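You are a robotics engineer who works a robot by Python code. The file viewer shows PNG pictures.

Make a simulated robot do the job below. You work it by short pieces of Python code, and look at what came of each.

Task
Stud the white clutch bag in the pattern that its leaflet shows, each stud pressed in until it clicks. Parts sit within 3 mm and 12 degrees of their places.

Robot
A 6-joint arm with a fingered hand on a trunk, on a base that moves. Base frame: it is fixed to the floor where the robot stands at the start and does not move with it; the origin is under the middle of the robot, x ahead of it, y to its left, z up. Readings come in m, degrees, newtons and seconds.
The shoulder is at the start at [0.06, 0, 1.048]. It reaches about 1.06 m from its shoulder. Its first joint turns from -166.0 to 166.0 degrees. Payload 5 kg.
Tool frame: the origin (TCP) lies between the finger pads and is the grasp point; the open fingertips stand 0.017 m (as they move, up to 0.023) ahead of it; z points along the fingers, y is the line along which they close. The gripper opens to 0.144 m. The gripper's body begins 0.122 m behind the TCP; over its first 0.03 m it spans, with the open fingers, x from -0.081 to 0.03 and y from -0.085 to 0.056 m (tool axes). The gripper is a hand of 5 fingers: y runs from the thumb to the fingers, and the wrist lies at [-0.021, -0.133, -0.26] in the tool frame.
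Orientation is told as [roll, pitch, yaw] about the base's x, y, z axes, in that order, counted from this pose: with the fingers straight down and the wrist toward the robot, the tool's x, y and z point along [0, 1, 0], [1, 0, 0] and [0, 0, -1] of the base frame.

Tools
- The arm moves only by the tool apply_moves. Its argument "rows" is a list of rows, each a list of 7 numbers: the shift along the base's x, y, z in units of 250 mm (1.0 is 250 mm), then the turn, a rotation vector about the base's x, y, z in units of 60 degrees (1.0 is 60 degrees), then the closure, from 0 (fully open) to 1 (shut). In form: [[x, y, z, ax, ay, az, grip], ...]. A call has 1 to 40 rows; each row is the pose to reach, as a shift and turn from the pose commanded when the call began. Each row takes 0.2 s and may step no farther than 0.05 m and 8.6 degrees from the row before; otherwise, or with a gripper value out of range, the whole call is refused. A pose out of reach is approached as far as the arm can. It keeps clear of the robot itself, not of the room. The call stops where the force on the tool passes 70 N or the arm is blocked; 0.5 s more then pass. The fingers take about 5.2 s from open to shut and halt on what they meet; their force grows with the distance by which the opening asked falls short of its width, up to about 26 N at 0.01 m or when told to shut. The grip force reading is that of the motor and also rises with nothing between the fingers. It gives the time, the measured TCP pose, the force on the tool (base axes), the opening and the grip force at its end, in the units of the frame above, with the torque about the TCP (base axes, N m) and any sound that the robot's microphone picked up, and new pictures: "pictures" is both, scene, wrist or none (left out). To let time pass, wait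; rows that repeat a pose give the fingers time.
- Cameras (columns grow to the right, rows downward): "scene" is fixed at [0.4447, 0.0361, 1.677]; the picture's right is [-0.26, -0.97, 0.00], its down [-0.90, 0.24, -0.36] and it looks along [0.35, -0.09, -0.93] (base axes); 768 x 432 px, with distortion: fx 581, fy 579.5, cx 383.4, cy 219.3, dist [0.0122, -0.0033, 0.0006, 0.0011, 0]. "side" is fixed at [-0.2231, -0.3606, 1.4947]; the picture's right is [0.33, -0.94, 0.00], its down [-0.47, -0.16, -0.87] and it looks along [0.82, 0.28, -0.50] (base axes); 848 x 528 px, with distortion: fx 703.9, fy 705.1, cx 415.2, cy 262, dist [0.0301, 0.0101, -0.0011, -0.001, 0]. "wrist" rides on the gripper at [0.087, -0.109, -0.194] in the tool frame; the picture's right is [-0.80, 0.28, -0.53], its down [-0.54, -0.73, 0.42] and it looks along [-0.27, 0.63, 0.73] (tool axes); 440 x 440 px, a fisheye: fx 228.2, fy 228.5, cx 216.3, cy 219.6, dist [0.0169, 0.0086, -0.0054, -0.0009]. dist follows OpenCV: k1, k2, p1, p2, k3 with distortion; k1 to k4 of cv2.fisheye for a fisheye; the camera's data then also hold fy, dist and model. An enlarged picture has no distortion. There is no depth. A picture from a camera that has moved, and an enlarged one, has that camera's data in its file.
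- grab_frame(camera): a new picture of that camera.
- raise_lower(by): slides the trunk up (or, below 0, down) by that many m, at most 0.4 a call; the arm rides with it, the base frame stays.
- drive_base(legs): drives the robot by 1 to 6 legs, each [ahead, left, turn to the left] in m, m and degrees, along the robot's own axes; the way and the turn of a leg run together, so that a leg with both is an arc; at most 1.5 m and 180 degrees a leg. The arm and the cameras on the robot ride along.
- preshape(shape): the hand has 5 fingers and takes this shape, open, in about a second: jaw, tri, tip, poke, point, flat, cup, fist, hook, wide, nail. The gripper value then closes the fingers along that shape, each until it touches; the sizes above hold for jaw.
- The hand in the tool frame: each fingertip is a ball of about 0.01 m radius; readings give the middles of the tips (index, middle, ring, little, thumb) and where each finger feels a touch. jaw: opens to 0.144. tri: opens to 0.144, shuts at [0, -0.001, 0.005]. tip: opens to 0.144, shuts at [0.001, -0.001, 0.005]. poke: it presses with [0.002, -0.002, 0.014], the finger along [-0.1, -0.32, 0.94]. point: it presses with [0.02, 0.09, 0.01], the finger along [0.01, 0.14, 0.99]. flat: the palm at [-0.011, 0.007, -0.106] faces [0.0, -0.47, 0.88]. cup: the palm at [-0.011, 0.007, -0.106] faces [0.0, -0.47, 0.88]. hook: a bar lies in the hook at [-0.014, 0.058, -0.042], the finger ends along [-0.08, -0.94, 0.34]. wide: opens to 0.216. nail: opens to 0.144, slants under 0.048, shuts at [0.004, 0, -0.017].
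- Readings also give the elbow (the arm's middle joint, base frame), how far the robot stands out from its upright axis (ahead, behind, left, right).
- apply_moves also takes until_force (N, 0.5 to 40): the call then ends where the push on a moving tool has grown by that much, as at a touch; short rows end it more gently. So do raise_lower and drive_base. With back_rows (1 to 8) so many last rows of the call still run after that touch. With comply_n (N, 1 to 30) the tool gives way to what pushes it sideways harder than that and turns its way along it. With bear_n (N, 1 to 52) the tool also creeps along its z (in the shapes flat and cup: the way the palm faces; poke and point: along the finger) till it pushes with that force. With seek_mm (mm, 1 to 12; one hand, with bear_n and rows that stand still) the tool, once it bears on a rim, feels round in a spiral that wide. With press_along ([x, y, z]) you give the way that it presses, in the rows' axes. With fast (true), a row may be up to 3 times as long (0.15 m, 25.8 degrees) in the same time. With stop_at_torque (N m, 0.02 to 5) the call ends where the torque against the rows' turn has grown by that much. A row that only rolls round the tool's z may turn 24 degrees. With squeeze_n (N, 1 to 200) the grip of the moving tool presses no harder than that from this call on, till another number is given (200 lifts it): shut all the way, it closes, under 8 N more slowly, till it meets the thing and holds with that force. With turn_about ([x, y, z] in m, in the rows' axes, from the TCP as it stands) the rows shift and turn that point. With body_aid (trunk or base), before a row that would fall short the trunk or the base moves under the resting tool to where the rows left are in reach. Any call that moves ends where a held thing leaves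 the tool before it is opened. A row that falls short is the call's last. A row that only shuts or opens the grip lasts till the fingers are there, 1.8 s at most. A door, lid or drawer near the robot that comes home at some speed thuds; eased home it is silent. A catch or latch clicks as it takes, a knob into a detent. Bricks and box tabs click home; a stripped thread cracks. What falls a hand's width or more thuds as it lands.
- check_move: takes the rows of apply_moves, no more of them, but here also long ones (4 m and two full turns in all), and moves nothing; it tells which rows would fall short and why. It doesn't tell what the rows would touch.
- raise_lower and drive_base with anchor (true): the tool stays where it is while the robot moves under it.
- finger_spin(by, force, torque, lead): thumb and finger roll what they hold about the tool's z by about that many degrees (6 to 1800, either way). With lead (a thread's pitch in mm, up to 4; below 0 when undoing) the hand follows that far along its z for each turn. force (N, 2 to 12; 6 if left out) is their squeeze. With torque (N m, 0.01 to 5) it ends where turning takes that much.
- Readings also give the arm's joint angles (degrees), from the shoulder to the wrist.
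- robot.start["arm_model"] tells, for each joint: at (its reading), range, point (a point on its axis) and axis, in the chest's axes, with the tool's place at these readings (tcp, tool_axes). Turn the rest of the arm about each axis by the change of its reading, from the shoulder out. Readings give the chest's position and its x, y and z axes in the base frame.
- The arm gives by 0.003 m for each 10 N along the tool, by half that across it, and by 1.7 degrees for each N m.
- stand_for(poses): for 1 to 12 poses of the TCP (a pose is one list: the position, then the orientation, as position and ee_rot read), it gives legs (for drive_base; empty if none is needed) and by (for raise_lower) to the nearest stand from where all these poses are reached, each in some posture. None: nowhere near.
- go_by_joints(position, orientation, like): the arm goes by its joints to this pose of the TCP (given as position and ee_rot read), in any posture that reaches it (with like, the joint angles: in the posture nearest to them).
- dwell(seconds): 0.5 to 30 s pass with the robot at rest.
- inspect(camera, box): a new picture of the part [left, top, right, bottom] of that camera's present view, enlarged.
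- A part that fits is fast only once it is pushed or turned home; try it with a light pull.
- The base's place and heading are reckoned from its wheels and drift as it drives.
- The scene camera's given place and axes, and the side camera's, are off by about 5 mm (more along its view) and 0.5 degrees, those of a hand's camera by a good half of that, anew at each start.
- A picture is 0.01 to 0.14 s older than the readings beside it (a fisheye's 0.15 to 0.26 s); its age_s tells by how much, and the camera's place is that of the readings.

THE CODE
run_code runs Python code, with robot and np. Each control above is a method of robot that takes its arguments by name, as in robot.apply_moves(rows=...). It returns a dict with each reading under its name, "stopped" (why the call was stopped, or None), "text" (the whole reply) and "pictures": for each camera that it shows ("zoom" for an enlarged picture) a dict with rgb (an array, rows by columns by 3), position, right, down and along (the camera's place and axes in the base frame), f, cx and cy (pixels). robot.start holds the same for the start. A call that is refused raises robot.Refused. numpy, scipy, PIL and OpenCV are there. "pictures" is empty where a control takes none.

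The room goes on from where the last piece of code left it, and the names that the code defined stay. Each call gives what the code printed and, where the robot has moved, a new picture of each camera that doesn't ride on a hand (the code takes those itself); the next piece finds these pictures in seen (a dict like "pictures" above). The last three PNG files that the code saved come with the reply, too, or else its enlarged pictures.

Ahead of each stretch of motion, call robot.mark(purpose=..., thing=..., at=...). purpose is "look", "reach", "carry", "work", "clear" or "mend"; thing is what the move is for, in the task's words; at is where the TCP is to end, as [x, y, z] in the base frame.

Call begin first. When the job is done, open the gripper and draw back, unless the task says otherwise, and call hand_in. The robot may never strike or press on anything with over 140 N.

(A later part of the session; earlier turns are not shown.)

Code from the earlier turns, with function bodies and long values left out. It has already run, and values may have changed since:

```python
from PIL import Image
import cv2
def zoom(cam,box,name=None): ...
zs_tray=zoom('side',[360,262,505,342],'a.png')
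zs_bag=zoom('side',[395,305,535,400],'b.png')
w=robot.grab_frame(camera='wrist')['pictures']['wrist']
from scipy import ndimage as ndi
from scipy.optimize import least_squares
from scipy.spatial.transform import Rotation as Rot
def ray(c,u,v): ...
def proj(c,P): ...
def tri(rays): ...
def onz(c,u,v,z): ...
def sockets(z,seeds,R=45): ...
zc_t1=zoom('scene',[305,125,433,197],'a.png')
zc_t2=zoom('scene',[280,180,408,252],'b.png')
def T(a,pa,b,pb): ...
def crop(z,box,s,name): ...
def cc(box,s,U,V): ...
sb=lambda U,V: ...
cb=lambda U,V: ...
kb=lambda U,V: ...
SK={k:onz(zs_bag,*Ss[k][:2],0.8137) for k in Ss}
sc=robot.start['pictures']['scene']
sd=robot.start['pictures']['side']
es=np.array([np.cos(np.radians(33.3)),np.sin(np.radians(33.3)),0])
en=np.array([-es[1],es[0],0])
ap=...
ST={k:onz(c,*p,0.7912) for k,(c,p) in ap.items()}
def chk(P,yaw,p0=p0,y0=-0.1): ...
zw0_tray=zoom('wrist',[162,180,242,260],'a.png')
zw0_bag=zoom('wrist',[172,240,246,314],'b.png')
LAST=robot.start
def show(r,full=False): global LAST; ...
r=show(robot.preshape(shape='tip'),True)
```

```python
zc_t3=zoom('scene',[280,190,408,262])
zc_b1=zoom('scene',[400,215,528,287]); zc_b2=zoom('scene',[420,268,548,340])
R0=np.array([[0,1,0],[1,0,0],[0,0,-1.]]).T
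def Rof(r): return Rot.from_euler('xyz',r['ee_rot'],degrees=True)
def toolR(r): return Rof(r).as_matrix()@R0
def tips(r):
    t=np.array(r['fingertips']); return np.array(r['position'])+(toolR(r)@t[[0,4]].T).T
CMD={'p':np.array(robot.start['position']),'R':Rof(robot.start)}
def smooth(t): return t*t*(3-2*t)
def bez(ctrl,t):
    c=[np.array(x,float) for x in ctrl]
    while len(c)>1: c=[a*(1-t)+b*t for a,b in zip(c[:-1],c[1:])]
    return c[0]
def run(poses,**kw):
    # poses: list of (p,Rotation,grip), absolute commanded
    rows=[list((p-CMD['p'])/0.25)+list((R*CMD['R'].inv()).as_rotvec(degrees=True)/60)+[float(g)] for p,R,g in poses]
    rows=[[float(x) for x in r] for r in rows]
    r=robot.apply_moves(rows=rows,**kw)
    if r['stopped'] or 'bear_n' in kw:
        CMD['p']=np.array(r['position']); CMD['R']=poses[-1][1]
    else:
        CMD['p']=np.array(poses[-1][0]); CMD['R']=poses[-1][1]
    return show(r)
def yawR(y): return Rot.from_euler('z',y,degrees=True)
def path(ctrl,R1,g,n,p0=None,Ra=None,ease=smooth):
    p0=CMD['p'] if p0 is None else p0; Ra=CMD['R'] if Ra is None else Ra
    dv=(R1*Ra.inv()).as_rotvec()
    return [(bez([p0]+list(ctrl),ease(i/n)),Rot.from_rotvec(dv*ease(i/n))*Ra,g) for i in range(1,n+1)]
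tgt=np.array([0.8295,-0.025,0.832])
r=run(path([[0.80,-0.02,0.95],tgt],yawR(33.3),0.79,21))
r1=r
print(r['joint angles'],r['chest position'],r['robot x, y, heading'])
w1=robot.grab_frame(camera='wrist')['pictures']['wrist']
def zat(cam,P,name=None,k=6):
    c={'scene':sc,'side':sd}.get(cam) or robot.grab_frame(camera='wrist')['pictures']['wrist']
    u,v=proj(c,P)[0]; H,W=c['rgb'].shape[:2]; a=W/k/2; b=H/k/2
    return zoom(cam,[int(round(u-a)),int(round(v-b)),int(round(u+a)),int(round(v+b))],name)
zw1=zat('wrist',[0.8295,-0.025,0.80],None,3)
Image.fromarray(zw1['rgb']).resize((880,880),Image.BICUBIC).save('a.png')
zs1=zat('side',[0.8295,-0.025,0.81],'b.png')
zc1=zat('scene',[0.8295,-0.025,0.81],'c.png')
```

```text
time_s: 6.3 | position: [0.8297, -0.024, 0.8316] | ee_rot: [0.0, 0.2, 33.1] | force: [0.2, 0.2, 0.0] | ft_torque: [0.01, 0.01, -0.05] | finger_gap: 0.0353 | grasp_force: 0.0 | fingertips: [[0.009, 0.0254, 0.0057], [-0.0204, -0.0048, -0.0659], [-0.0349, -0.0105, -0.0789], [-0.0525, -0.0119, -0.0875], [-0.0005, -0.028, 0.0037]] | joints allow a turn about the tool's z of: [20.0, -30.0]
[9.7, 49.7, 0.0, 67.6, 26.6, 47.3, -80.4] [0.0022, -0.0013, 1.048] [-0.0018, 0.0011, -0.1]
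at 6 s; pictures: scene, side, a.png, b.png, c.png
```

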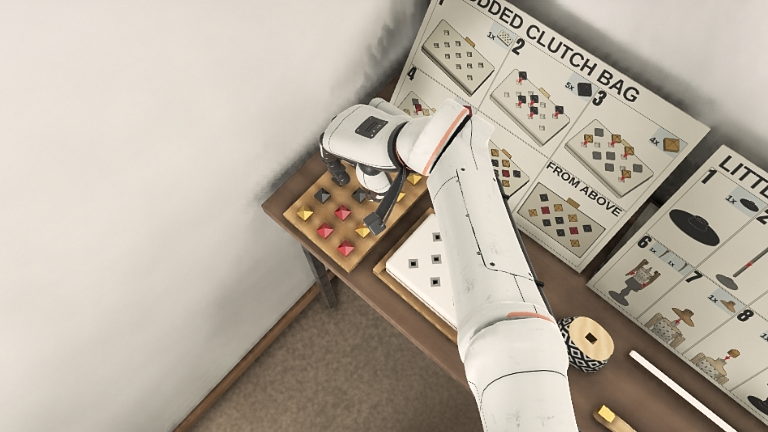

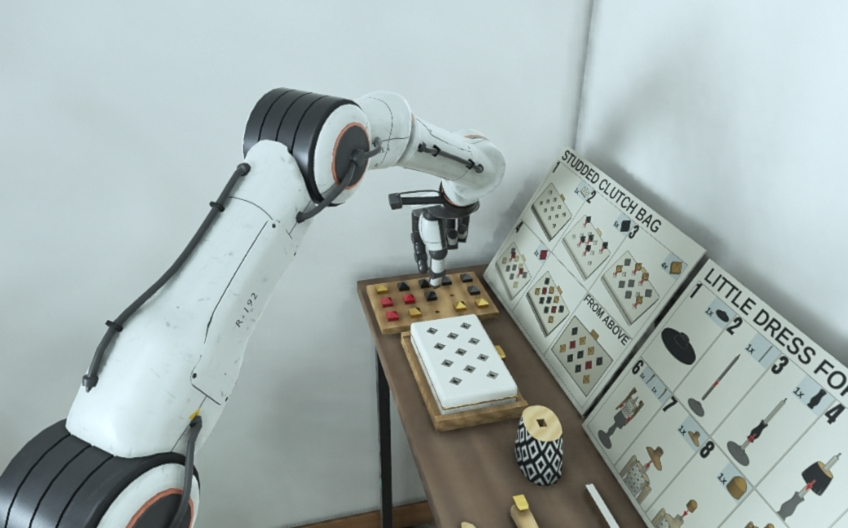

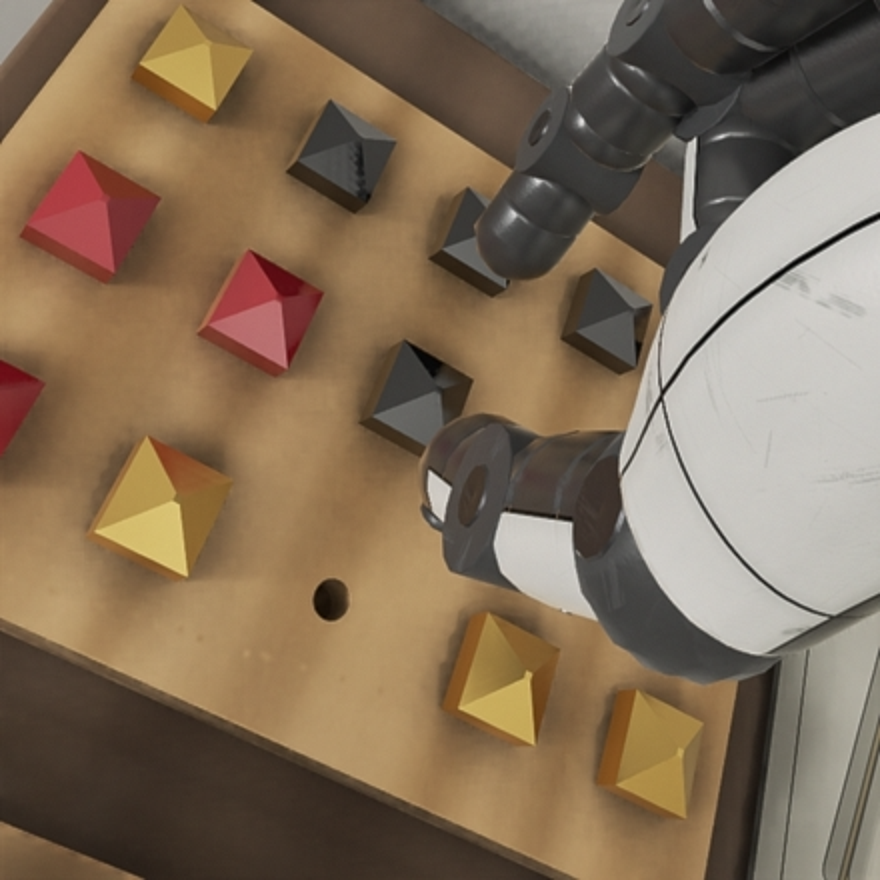

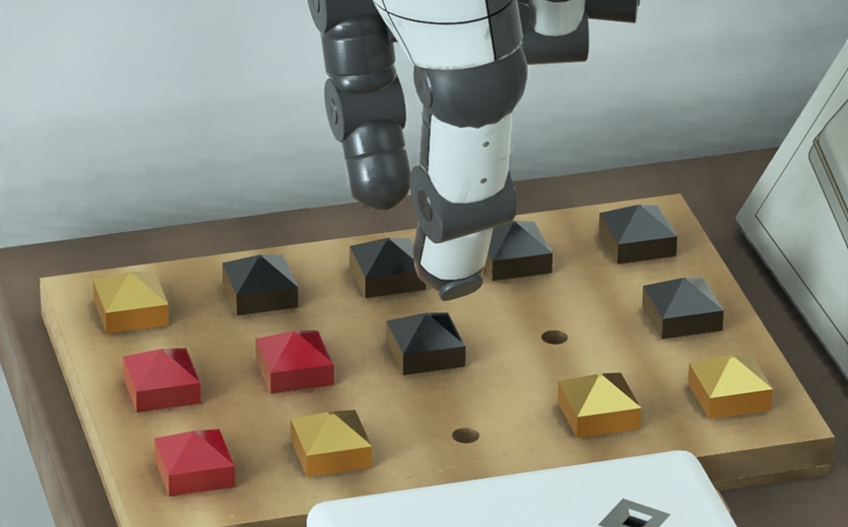

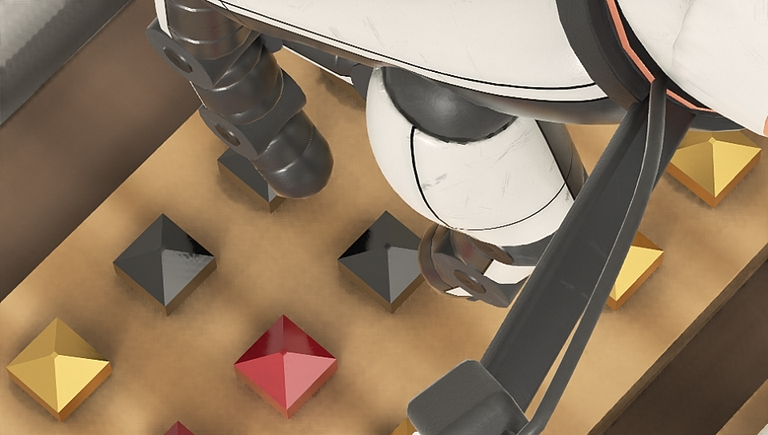

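```python
zw1b=zat('wrist',[0.8295,-0.025,0.805],None,6)
zw1_bag=zat('wrist',SK['B0'],None,2.5)
Image.fromarray(np.hstack([zw1b['rgb'],zw1_bag['rgb']])).resize((1760,880),Image.BICUBIC).save('a.png')
zc_b3=zoom('scene',[370,220,498,292],'b.png')
def corr(c,x):
    # x: 3 shifts (camera axes) + 3 rot (camera axes)
    A=np.stack([c['right'],c['down'],c['along']],1)
    U,_,Vt=np.linalg.svd(A); A=U@Vt
    B=A@Rot.from_rotvec(x[3:]).as_matrix()
    d=dict(c); d['position']=np.array(c['position'])+A@x[:3]; d['right'],d['down'],d['along']=B.T
    return d
tp=tips(r1); print(tp)
for n,c in [('w',zw1),('wb',zw1b),('s',zs1),('c',zc1)]:
    print(n,proj(c,tp).round(1),proj(c,ST['K12']).round(1), c['f']*0.009/((tp[0]-c['position'])@c['along']))
print(w1['position'],toolR(r1).T@(w1['position']-np.array(r1['position'])), toolR(robot.start).T@(w['position']-np.array(robot.start['position'])))
```

```text
Traceback (most recent call last):
  File "code12", line 3, in <module>
    zw1_bag=zat('wrist',SK['B0'],None,2.5)
  File "code11", line 38, in zat
    return zoom(cam,[int(round(u-a)),int(round(v-b)),int(round(u+a)),int(round(v+b))],name)
  File "code2", line 3, in zoom
    r=robot.inspect(camera=cam,box=box); z=r['pictures']['zoom']
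Refused: 513 is not a number from 0 to 440
at 6 s; pictures: 048_zoom.png
```

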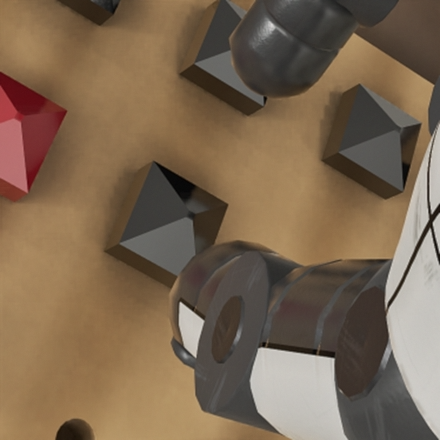

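```python
zc_b3=zoom('scene',[370,220,498,292])
def corr(c,x):
    A=np.stack([c['right'],c['down'],c['along']],1)
    U,_,Vt=np.linalg.svd(A); A=U@Vt
    B=A@Rot.from_rotvec(x[3:]).as_matrix()
    d=dict(c); d['position']=np.array(c['position'])+A@x[:3]; d['right'],d['down'],d['along']=B.T
    return d
tp=tips(r1); print(tp)
for n,c in [('w',zw1),('wb',zw1b),('s',zs1),('c',zc1)]:
    print(n,proj(c,tp).round(1).tolist(),proj(c,ST['K12']).round(1), c['f']*0.009/((tp[0]-c['position'])@c['along']))
print(w1['position'],toolR(r1).T@(w1['position']-np.array(r1['position'])), toolR(robot.start).T@(w['position']-np.array(robot.start['position'])))
DIM={'a':0.020,'h1':0.0078,'h2':0.0146,'t':0.0014,'so':0.01515,'sm':0.0076}
SQ=np.array([[1,1],[-1,1],[-1,-1],[1,-1]])*0.5
def stud_verts(D=DIM):
    return np.vstack([np.c_[SQ*D['a'],np.zeros(4)],np.c_[SQ*D['a'],np.full(4,D['h1'])],np.c_[SQ*D['t'],np.full(4,D['h2'])]])
FACES=[[i,(i+1)%4,4+(i+1)%4,4+i] for i in range(4)]+[[4+i,4+(i+1)%4,8+(i+1)%4,8+i] for i in range(4)]
def stud_edges(V,cam):
    E=set()
    for f in FACES:
        n=np.cross(V[f[1]]-V[f[0]],V[f[2]]-V[f[1]]); n/=np.linalg.norm(n); d=cam['position']-V[f[0]]
        if n@d/np.linalg.norm(d)>0.12:
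            for a,b in zip(f,f[1:]+f[:1]):
                if not(a>=8 and b>=8): E.add((min(a,b),max(a,b)))
    return sorted(E)
def draw(z,cam,studs=(),socks=(),balls=(),s=2,pts=()):
    im=cv2.resize(z['rgb'],None,fx=s,fy=s,interpolation=cv2.INTER_CUBIC)
    q=lambda p:tuple(int(round(((x+.5)*s-.5)*16)) for x in p)
    for V in studs:
        uv=proj(cam,V)
        for a,b in stud_edges(V,cam): cv2.line(im,q(uv[a]),q(uv[b]),(0,255,0),1,cv2.LINE_AA,4)
    for V in socks:
        uv=proj(cam,V)
        for i in range(4): cv2.line(im,q(uv[i]),q(uv[(i+1)%4]),(255,0,0),1,cv2.LINE_AA,4)
    for P in balls:
        cv2.circle(im,q(proj(cam,P)[0]),int(16*s*cam['f']*0.009/((P-cam['position'])@cam['along'])),(0,255,255),1,cv2.LINE_AA,4)
    for P in pts: cv2.circle(im,q(proj(cam,P)[0]),32,(255,0,255),-1,cv2.LINE_AA,4)
    return im
def SV(p,yaw,D=DIM): return yawR(yaw).apply(stud_verts(D))+p
ST['R20']=0.6337*es-0.3917*en+[0,0,.7912]; ST['G21']=0.6337*es-0.4338*en+[0,0,.7912]
allst=[SV(np.array([*ST[k][:2],0.7768]),33.3) for k in ST]
Image.fromarray(np.hstack([draw(zw1b,zw1b,allst,balls=tp),draw(zw0_tray,zw0_tray,allst)])).save('a.png')
Image.fromarray(draw(zs1,zs1,allst,balls=tp)).save('b.png')
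Image.fromarray(draw(zc1,zc1,allst,balls=tp)).save('c.png')
```

```text
[[ 0.84604634 -0.00260049  0.82581137]
 [ 0.80650625 -0.03971667  0.82799776]]
w [[260.5, 115.1], [240.8, 240.1]] [[220.6 198.6]] 20.96795595542864
wb [[279.8, 43.6], [237.3, 313.0]] [[193.8 223.5]] 45.19886466137821
s [[371.6, 182.9], [446.5, 260.8]] [[422.4 316.7]] 28.96548732917104
c [[288.7, 158.9], [458.7, 253.7]] [[389.2 245.6]] 33.463949076672165
[ 0.6906 -0.0109  1.026 ] [ 0.0869369  -0.11005065 -0.19401703] [ 0.0889077  -0.11025534 -0.1933    ]
at 6 s; pictures: a.png, b.png, c.png
```

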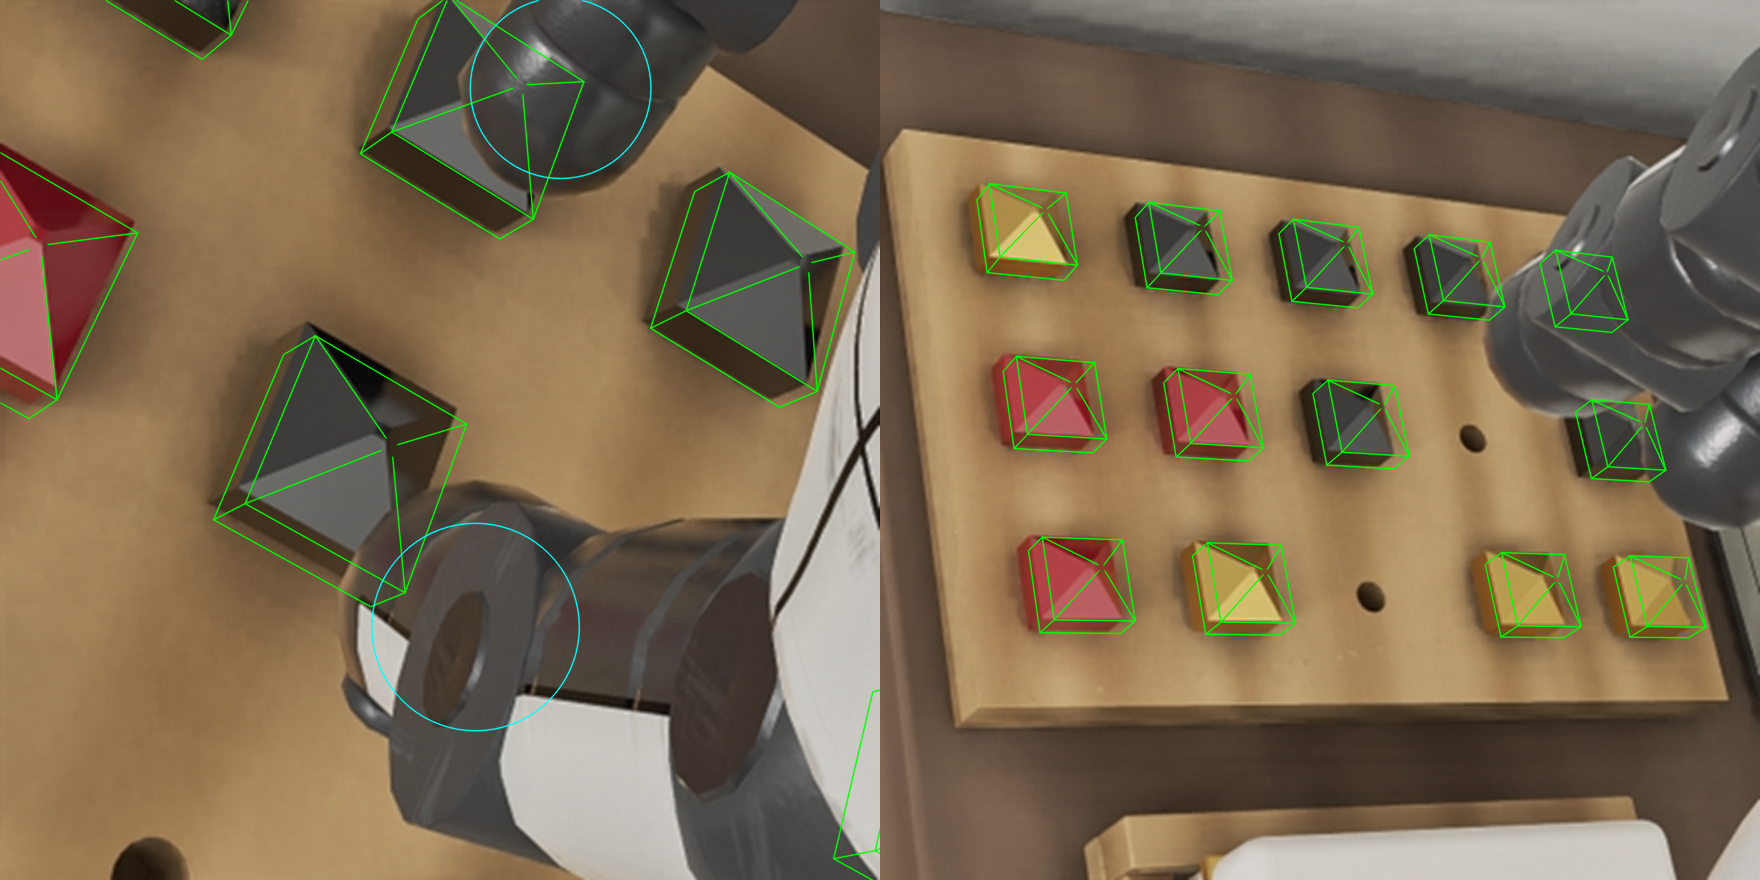

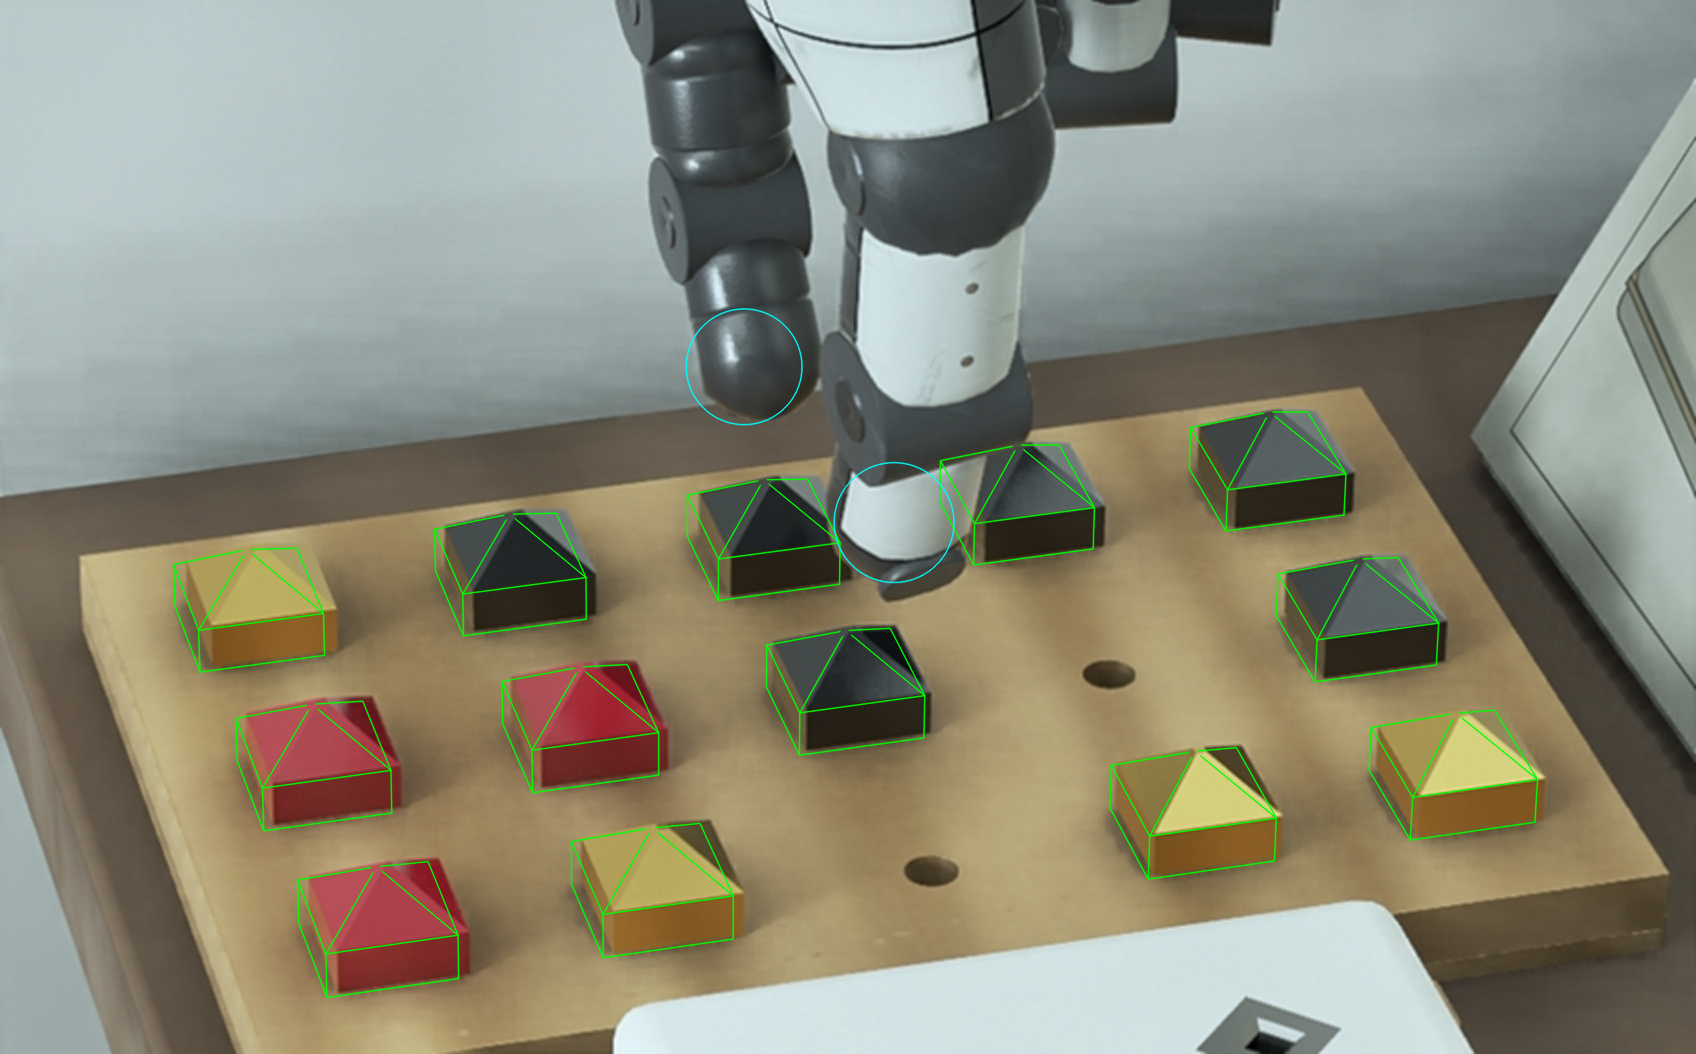

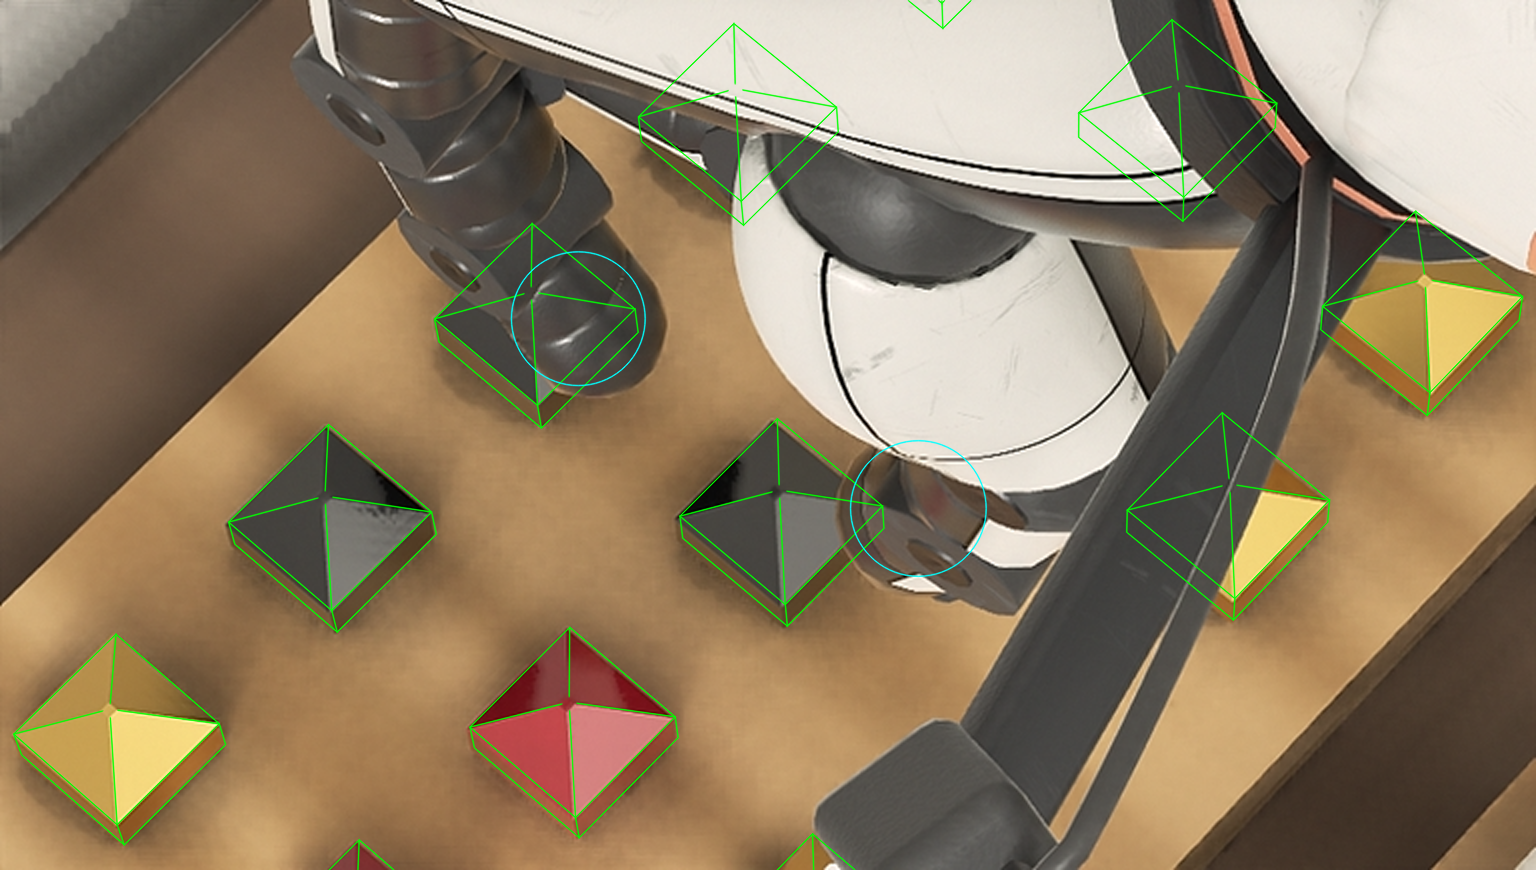

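```python
def sm(z):
    if 'sm' not in z: z['sm']=cv2.GaussianBlur(z['rgb'].astype(np.float32),(0,0),0.8)
    return z['sm']
def find_edges(z,cam,V,E,R,nper=7,mask=None,thr=3.0):
    im=sm(z); H,W=im.shape[:2]; uv=proj(cam,V); out=[]
    ss=np.arange(-R-1,R+1.01,0.25)
    for a,b in E:
        d=uv[b]-uv[a]; L=np.linalg.norm(d)
        if L<8: continue
        t_=d/L; n=np.array([-t_[1],t_[0]]); m=int(np.clip(L/5,2,nper))
        for t in np.linspace(0.2,0.8,m):
            P=V[a]*(1-t)+V[b]*t; p=uv[a]*(1-t)+uv[b]*t
            if not(R+3<p[0]<W-R-3 and R+3<p[1]<H-R-3): continue
            if mask is not None and mask(P,p): continue
            q=p[None,None]+ss[None,:,None]*n+np.array([-1.5,0,1.5])[:,None,None]*t_
            prof=np.stack([ndi.map_coordinates(im[...,c],[q[...,1],q[...,0]],order=1).mean(0) for c in range(3)],1)
            g=np.linalg.norm(prof[4:]-prof[:-4],axis=1); s2=ss[2:-2]
            pk=[i for i in range(1,len(g)-1) if g[i]>=g[i-1] and g[i]>g[i+1] and g[i]>thr]
            if not pk: continue
            i=max(pk,key=lambda i:np.sqrt(g[i])*np.exp(-0.5*(s2[i]/(0.8*R))**2))
            lo=max(i-3,0);hi=min(i+4,len(g)); ww=np.clip(g[lo:hi]-0.7*g[i],0,None)
            s0=(s2[lo:hi]*ww).sum()/ww.sum()
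            out.append([a,b,t,*(p+s0*n),*n])
    return np.array(out).reshape(-1,7)
def eres(cam,V,O):
    if len(O)==0: return np.zeros(0)
    P=V[O[:,0].astype(int)]*(1-O[:,2:3])+V[O[:,1].astype(int)]*O[:,2:3]
    return ((proj(cam,P)-O[:,3:5])*O[:,5:7]).sum(1)
SE=[(0,1),(1,2),(2,3),(3,0)]
GRID={**{f'A{i}':(1.5-i,-1) for i in range(4)},**{f'B{i}':(1-i,0) for i in range(3)},**{f'C{i}':(1.5-i,1) for i in range(4)}}
names=list(ST)
par={'scene':np.zeros(6),'side':np.zeros(6),'w0':np.zeros(6),'w1':np.zeros(6),'bag':np.array([0.6444,-0.136,0.8137,np.radians(33.3),0.044,0.029,0.01515]),'dim':np.array([0.7768,0.020,0.0078,0.0146])}
for k in names: par[k]=np.array([*ST[k][:2],np.radians(33.3)])
par['side'][4]=-0.001; par['w0'][4]=0.0035; par['w1'][3:5]=[-0.004,0.003]
def objV(p,k):
    if k in GRID:
        b=p['bag']; c=b[:3]+Rot.from_euler('z',b[3]).apply([GRID[k][0]*b[4],GRID[k][1]*b[5],0])
        return c+Rot.from_euler('z',b[3]-np.pi/4).apply(np.c_[SQ*b[6],np.zeros(4)])
    d=p['dim']; return SV(np.array([*p[k][:2],d[0]]),np.degrees(p[k][2]),{'a':d[1],'h1':d[2],'h2':d[3],'t':0.0015})
views=[(zs_tray,'side',names),(zs_bag,'side',list(GRID)),(zc_t1,'scene',['K04','K03','K02','K14','G24']),(zc_t2,'scene',['G00','K01','K12','G23','R11','R10']),(zc_t3,'scene',['R20','G21','R10','R11','G00']),
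(zc_b1,'scene',['A0','A1','A2','B1']),(zc_b2,'scene',['A3','B2','C3','B1']),(zc_b3,'scene',['A0','B0','C0','C1','R20'][:4]),
(zw0_tray,'w0',[k for k in names if k not in('K04','K14')]),(zw0_bag,'w0',['A0','B0','C0','C1']),(zw1,'w1',['G00','K01','K03','R10','R11','K12','G21','G23','G24']),(zw1b,'w1',['K12','K03'])]
keys=list(par)
def pack(p): return np.concatenate([p[k] for k in keys])
def unpack(x):
    o={};i=0
    for k in keys: n=len(par[k]); o[k]=x[i:i+n]; i+=n
    return o
prior={'scene':[.004,.004,.008,.005,.005,.005],'side':[.004,.004,.008,.005,.005,.005],'w0':[.002,.002,.003,.004,.004,.004],'w1':[.002,.002,.003,.004,.004,.004]}
for R in (7,4,2.5,2):
    obs=[]
    for z,cn,ks in views:
        cam=corr(z,par[cn])
        for k in ks:
            V=objV(par,k); obs.append((z,cn,k,find_edges(z,cam,V,SE if k in GRID else stud_edges(V,cam),R)))
    def F(x,split=False):
        p=unpack(x); Vs={k:objV(p,k) for k in names+list(GRID)}; cams={id(z):corr(z,p[cn]) for z,cn,_ in views}
        rs=[eres(cams[id(z)],Vs[k],O) for z,cn,k,O in obs]
        if split: return rs
        e=np.concatenate(rs); c=R/4; e=np.sign(e)*c*np.sqrt(np.log1p((e/c)**2))
        return np.concatenate([e]+[p[k]/prior[k] for k in prior]+[(p['w0']-p['w1'])/np.array([.001]*3+[.003]*3)])
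    s=least_squares(F,pack(par),x_scale=1e-3,max_nfev=12); par=unpack(s.x)
    print(R,np.median(np.abs(np.concatenate(F(s.x,True)))))
for k in keys: print(k,par[k].round(4), np.degrees(par[k][2]).round(1) if k in names else '')
```

```text
7 0.11707341876201033
4 0.08107597798941134
2.5 0.07800835890923229
2 0.07580252265524348
scene [-0.0029 -0.0012  0.0059  0.0001  0.0011  0.002 ] 
side [-0.001   0.0011  0.0019 -0.0001 -0.0007 -0.0013] 
w0 [ 0.0008 -0.0003 -0.      0.0016  0.0017 -0.0009] 
w1 [ 0.     -0.0002  0.0004  0.0005  0.0026 -0.0002] 
bag [ 0.6467 -0.1337  0.8104  0.5841  0.0441  0.0291  0.0151] 
dim [0.7745 0.0201 0.0076 0.0148] 
K04 [ 0.9168 -0.0681  0.5832] 33.4
K03 [ 0.8936 -0.033   0.5846] 33.5
K02 [0.8705 0.0022 0.5832] 33.4
K14 [ 0.8784 -0.0935  0.5832] 33.4
G24 [ 0.84   -0.1189  0.583 ] 33.4
G00 [0.824  0.0724 0.5834] 33.4
K01 [0.8472 0.0373 0.5836] 33.4
K12 [ 0.832  -0.0233  0.5828] 33.4
G23 [ 0.8167 -0.0838  0.5838] 33.4
R11 [0.8088 0.0118 0.583 ] 33.4
R10 [0.7856 0.0469 0.5839] 33.5
R20 [0.7472 0.0215 0.5844] 33.5
G21 [ 0.7703 -0.0136  0.5828] 33.4
at 6 s; pictures: none, as the robot has not moved
```

```python
def ball_pts(z,cam,P,rad,a0,a1,R=8,n=14):
    im=sm(z); c=proj(cam,P)[0]; rp=cam['f']*rad/((P-cam['position'])@cam['along']); out=[]
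    ss=np.arange(-R,R+.01,0.25)
    for a in np.radians(np.linspace(a0,a1,n)):
        d=np.array([np.cos(a),np.sin(a)]); q=c+(rp+ss)[:,None]*d
        prof=np.stack([ndi.map_coordinates(im[...,k],[q[:,1],q[:,0]],order=1) for k in range(3)],1)
        g=np.linalg.norm(prof[4:]-prof[:-4],axis=1); i=g.argmax()
        out.append(q[i+2])
    return np.array(out)
def fit_ball(P,rad,vs):
    for R in (9,5,3):
        rays=[]
        for z,cam,a0,a1 in vs: rays+=[ray(cam,*q) for q in ball_pts(z,cam,P,rad,a0,a1,R)]
        f=lambda x:[(np.linalg.norm(np.cross(x[:3]-o,d))-x[3])*1000 for o,d in rays]
        s=least_squares(f,[*P,rad],loss='cauchy',f_scale=0.3,x_scale=1e-3); P=s.x[:3];rad=s.x[3]
    return P,rad,np.median(np.abs(s.fun))
cw=corr(zw1b,par['w1']);cs=corr(zs1,par['side']);cc_=corr(zc1,par['scene'])
Pi,ri,e=fit_ball(tp[0]+[0.001,0,-0.001],0.009,[(zw1b,cw,50,190),(zs1,cs,10,170),(zc1,cc_,-20,130)]); print(Pi.round(4),ri,e,(toolR(r1).T@(Pi-r1['position'])).round(4))
Pt,rt,e=fit_ball(tp[1]+[0.001,0.002,-0.001],0.0105,[(zw1b,cw,170,280),(zc1,cc_,120,230)]); print(Pt.round(4),rt,e,(toolR(r1).T@(Pt-r1['position'])).round(4))
Image.fromarray(draw(zw1b,cw,[objV(par,'K12')],balls=[Pi,Pt],pts=tp)).save('a.png')
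Image.fromarray(draw(zs1,cs,[objV(par,'K12')],balls=[Pi,Pt],pts=tp,s=3)[200:1200,800:1700]).save('b.png')
Image.fromarray(draw(zc1,cc_,[objV(par,'K12')],balls=[Pi,Pt],pts=tp,s=3)[200:1000,600:1700]).save('c.png')
```

```text
[ 0.8457 -0.0034  0.8266] 0.009630368861599905 0.13846516240985027 [0.0086 0.0247 0.0049]
[ 0.8091 -0.0384  0.8249] 0.010556936137125435 0.09261686077645381 [-0.0008 -0.0251  0.0068]
at 6 s; pictures: a.png, b.png, c.png
```

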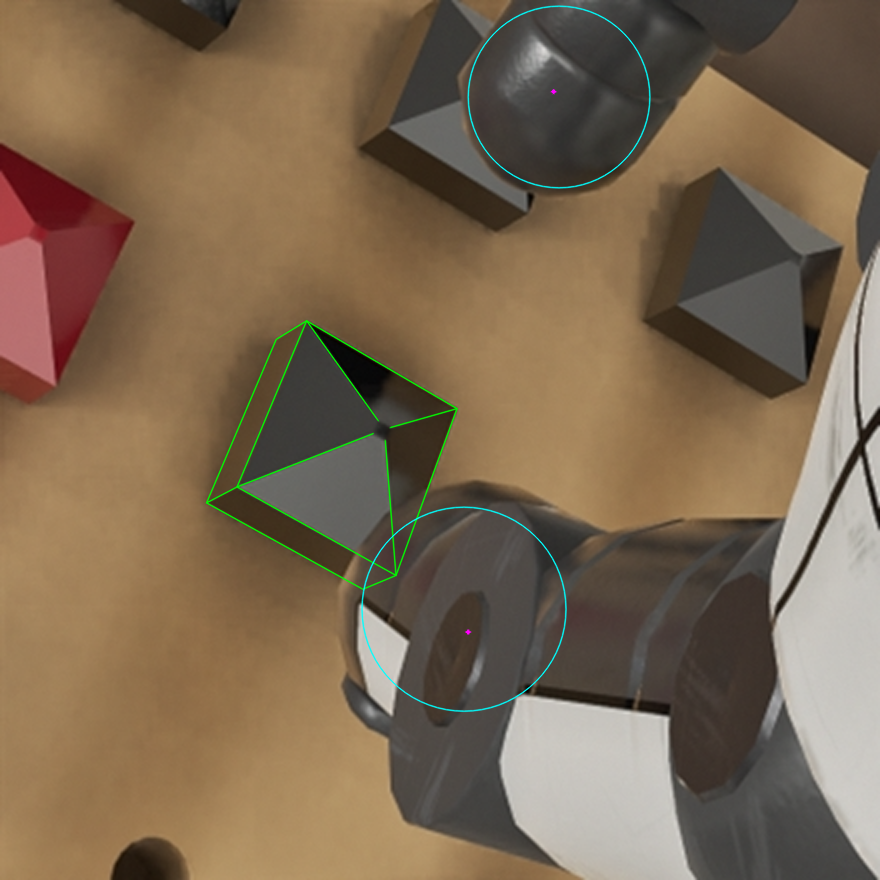

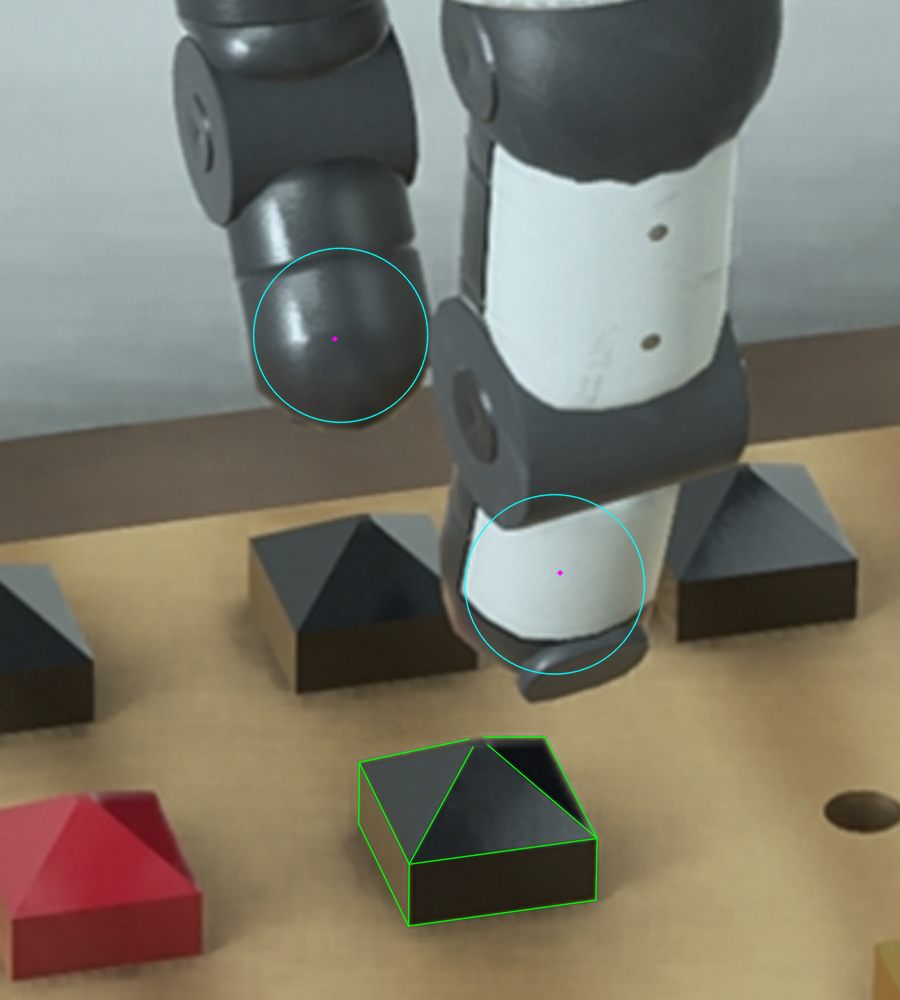

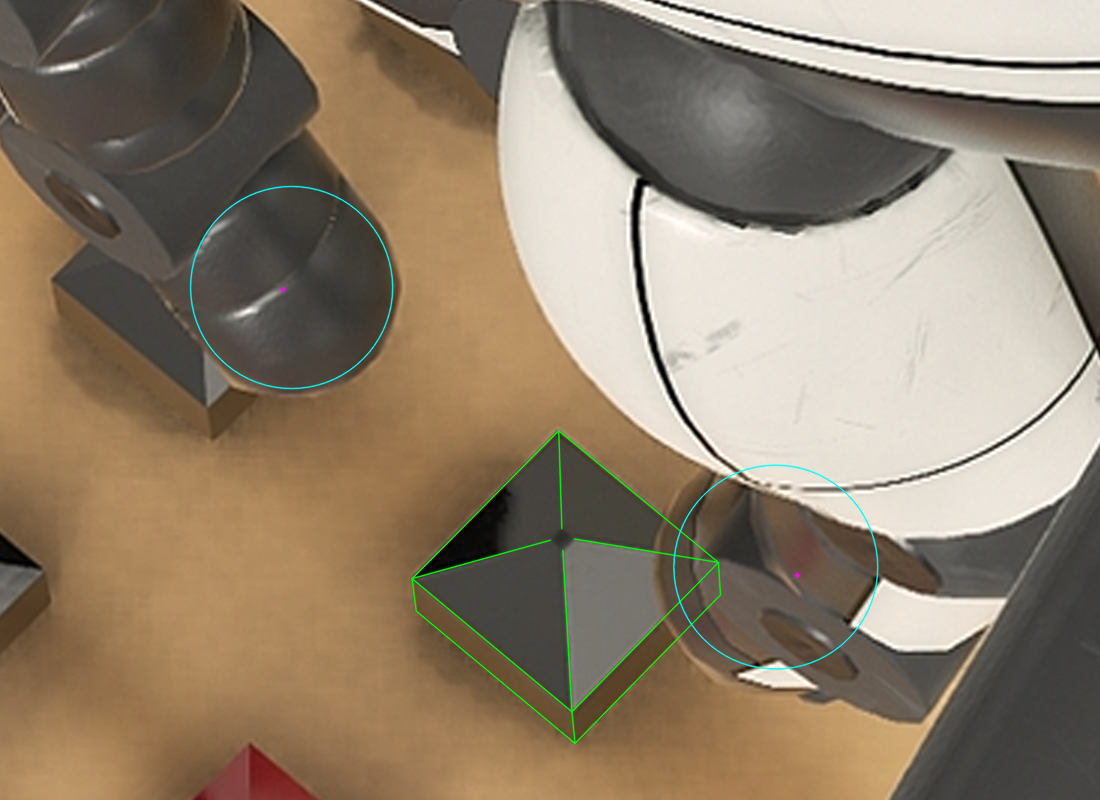

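```python
cw1=corr(w1,par['w1'])
HE_R=toolR(r1).T@np.stack([cw1['right'],cw1['down'],cw1['along']],1); HE_t=toolR(r1).T@(cw1['position']-np.array(r1['position']))
def wcam(z,p,R):
    Rt=R.as_matrix()@R0; d=dict(z); d['position']=p+Rt@HE_t; d['right'],d['down'],d['along']=(Rt@HE_R).T; return d
GOFF=np.array([0.004,-0.0003,0]); SKEW=13.5
def pick_pose(k,z):
    y=np.degrees(par[k][2])-SKEW; R=yawR(y)
    return np.array([*par[k][:2],z])-R.as_matrix()@R0@GOFF,R
p,R=pick_pose('K12',0.797)
bias=np.array([0.0001,0.0005,-0.0002])
robot.mark(purpose='reach',thing='black stud',at=[float(p[0]),float(p[1]),0.7895])
ps=path([p-bias+[0,0,0.02],p-bias+[0,0,0.01],p-bias],R,0.83,7)
r2=r=run(ps)
def hand_mask(cam,p,R,r):
    Rt=R.as_matrix()@R0; t=np.array(r['fingertips'])
    caps=[(t[0],t[0]+[0,0.03,-0.04],0.0115),(t[4],t[4]+[0,-0.02,-0.022],0.0140),(t[4]+[0,-0.02,-0.022],np.array([0,-0.045,-0.07]),0.015),(np.array([0,-0.045,-0.08]),np.array([0,-0.045,-0.14]),0.026)]
    C=np.vstack([np.c_[p+(Rt@np.linspace(a,b,12).T).T,np.full(12,rad)] for a,b,rad in caps])
    def m(P,uv):
        d=cam['position']-P; d/=np.linalg.norm(d); v=C[:,:3]-P
        return bool(np.any((np.linalg.norm(np.cross(v,d),axis=1)<C[:,3])&(v@d>-0.002)))
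    return m
def locate(r,zs,objs,Rs=(9,5,3,2),init=None):
    p0,Ra=(np.array(r['position']),Rof(r)) if init is None else init
    x=np.zeros(6); pose=lambda x:(p0+x[:3],Rot.from_rotvec(x[3:])*Ra)
    for Rr in Rs:
        obs=[]
        for z in zs:
            cam=wcam(z,*pose(x)); m=hand_mask(cam,*pose(x),r)
            for V in objs: obs.append((z,V,find_edges(z,cam,V,SE if len(V)==4 else stud_edges(V,cam),Rr,mask=m)))
        def F(x,raw=False):
            pp=pose(x); cams={id(z):wcam(z,*pp) for z in zs}
            e=np.concatenate([eres(cams[id(z)],V,O) for z,V,O in obs])
            if raw: return e
            c=Rr/4; return np.r_[np.sign(e)*c*np.sqrt(np.log1p((e/c)**2)),x[:3]/0.005,x[3:]/0.02]
        x=least_squares(F,x,x_scale=1e-3).x
    e=F(x,True); p,R=pose(x)
    print('seen TCP',p.round(4),R.as_euler('xyz',degrees=True).round(2),'n',len(e),'med',np.median(abs(e)).round(2),'| minus cmd',((p-CMD['p'])*1000).round(2),'minus read',((p-r['position'])*1000).round(2))
    return p,R
INTRAY=list(names)
WB3=[132,160,278,306]; WB6=[177,187,251,261]
za=zoom('wrist',WB3); zb=zoom('wrist',WB6)
pv,Rv=locate(r,[za],[objV(par,k) for k in INTRAY])
print('stud in tool',((Rv.as_matrix()@R0).T@(np.array([*par['K12'][:2],0.7745])-pv)).round(4))
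Image.fromarray(np.hstack([draw(za,wcam(za,pv,Rv),[objV(par,k) for k in INTRAY]),draw(zb,wcam(zb,pv,Rv))])).save('a.png')
_=zat('side',pv,'b.png');_=zat('scene',pv,'c.png')
```

```text
time_s: 8.2 | position: [0.8327, -0.0266, 0.7974] | ee_rot: [-0.1, 0.1, 20.2] | force: [0.2, 0.4, -1.0] | ft_torque: [-0.03, 0.0, 0.0] | finger_gap: 0.0285 | grasp_force: 0.0 | fingertips: [[0.0111, 0.0116, 0.0014], [-0.0195, -0.0062, -0.0761], [-0.0364, -0.0087, -0.0876], [-0.0522, -0.0094, -0.0944], [0.0016, -0.0014, -0.0019]] | joints allow a turn about the tool's z of: [10.0, -50.0]
seen TCP [ 0.8326 -0.0256  0.7979] [ 0.    0.28 20.09] n 359 med 0.12 | minus cmd [-0.94  1.81  0.66] minus read [-0.12  0.97  0.46]
stud in tool [0.0024 0.0004 0.0234]
at 8 s; pictures: scene, side, a.png, b.png, c.png
```

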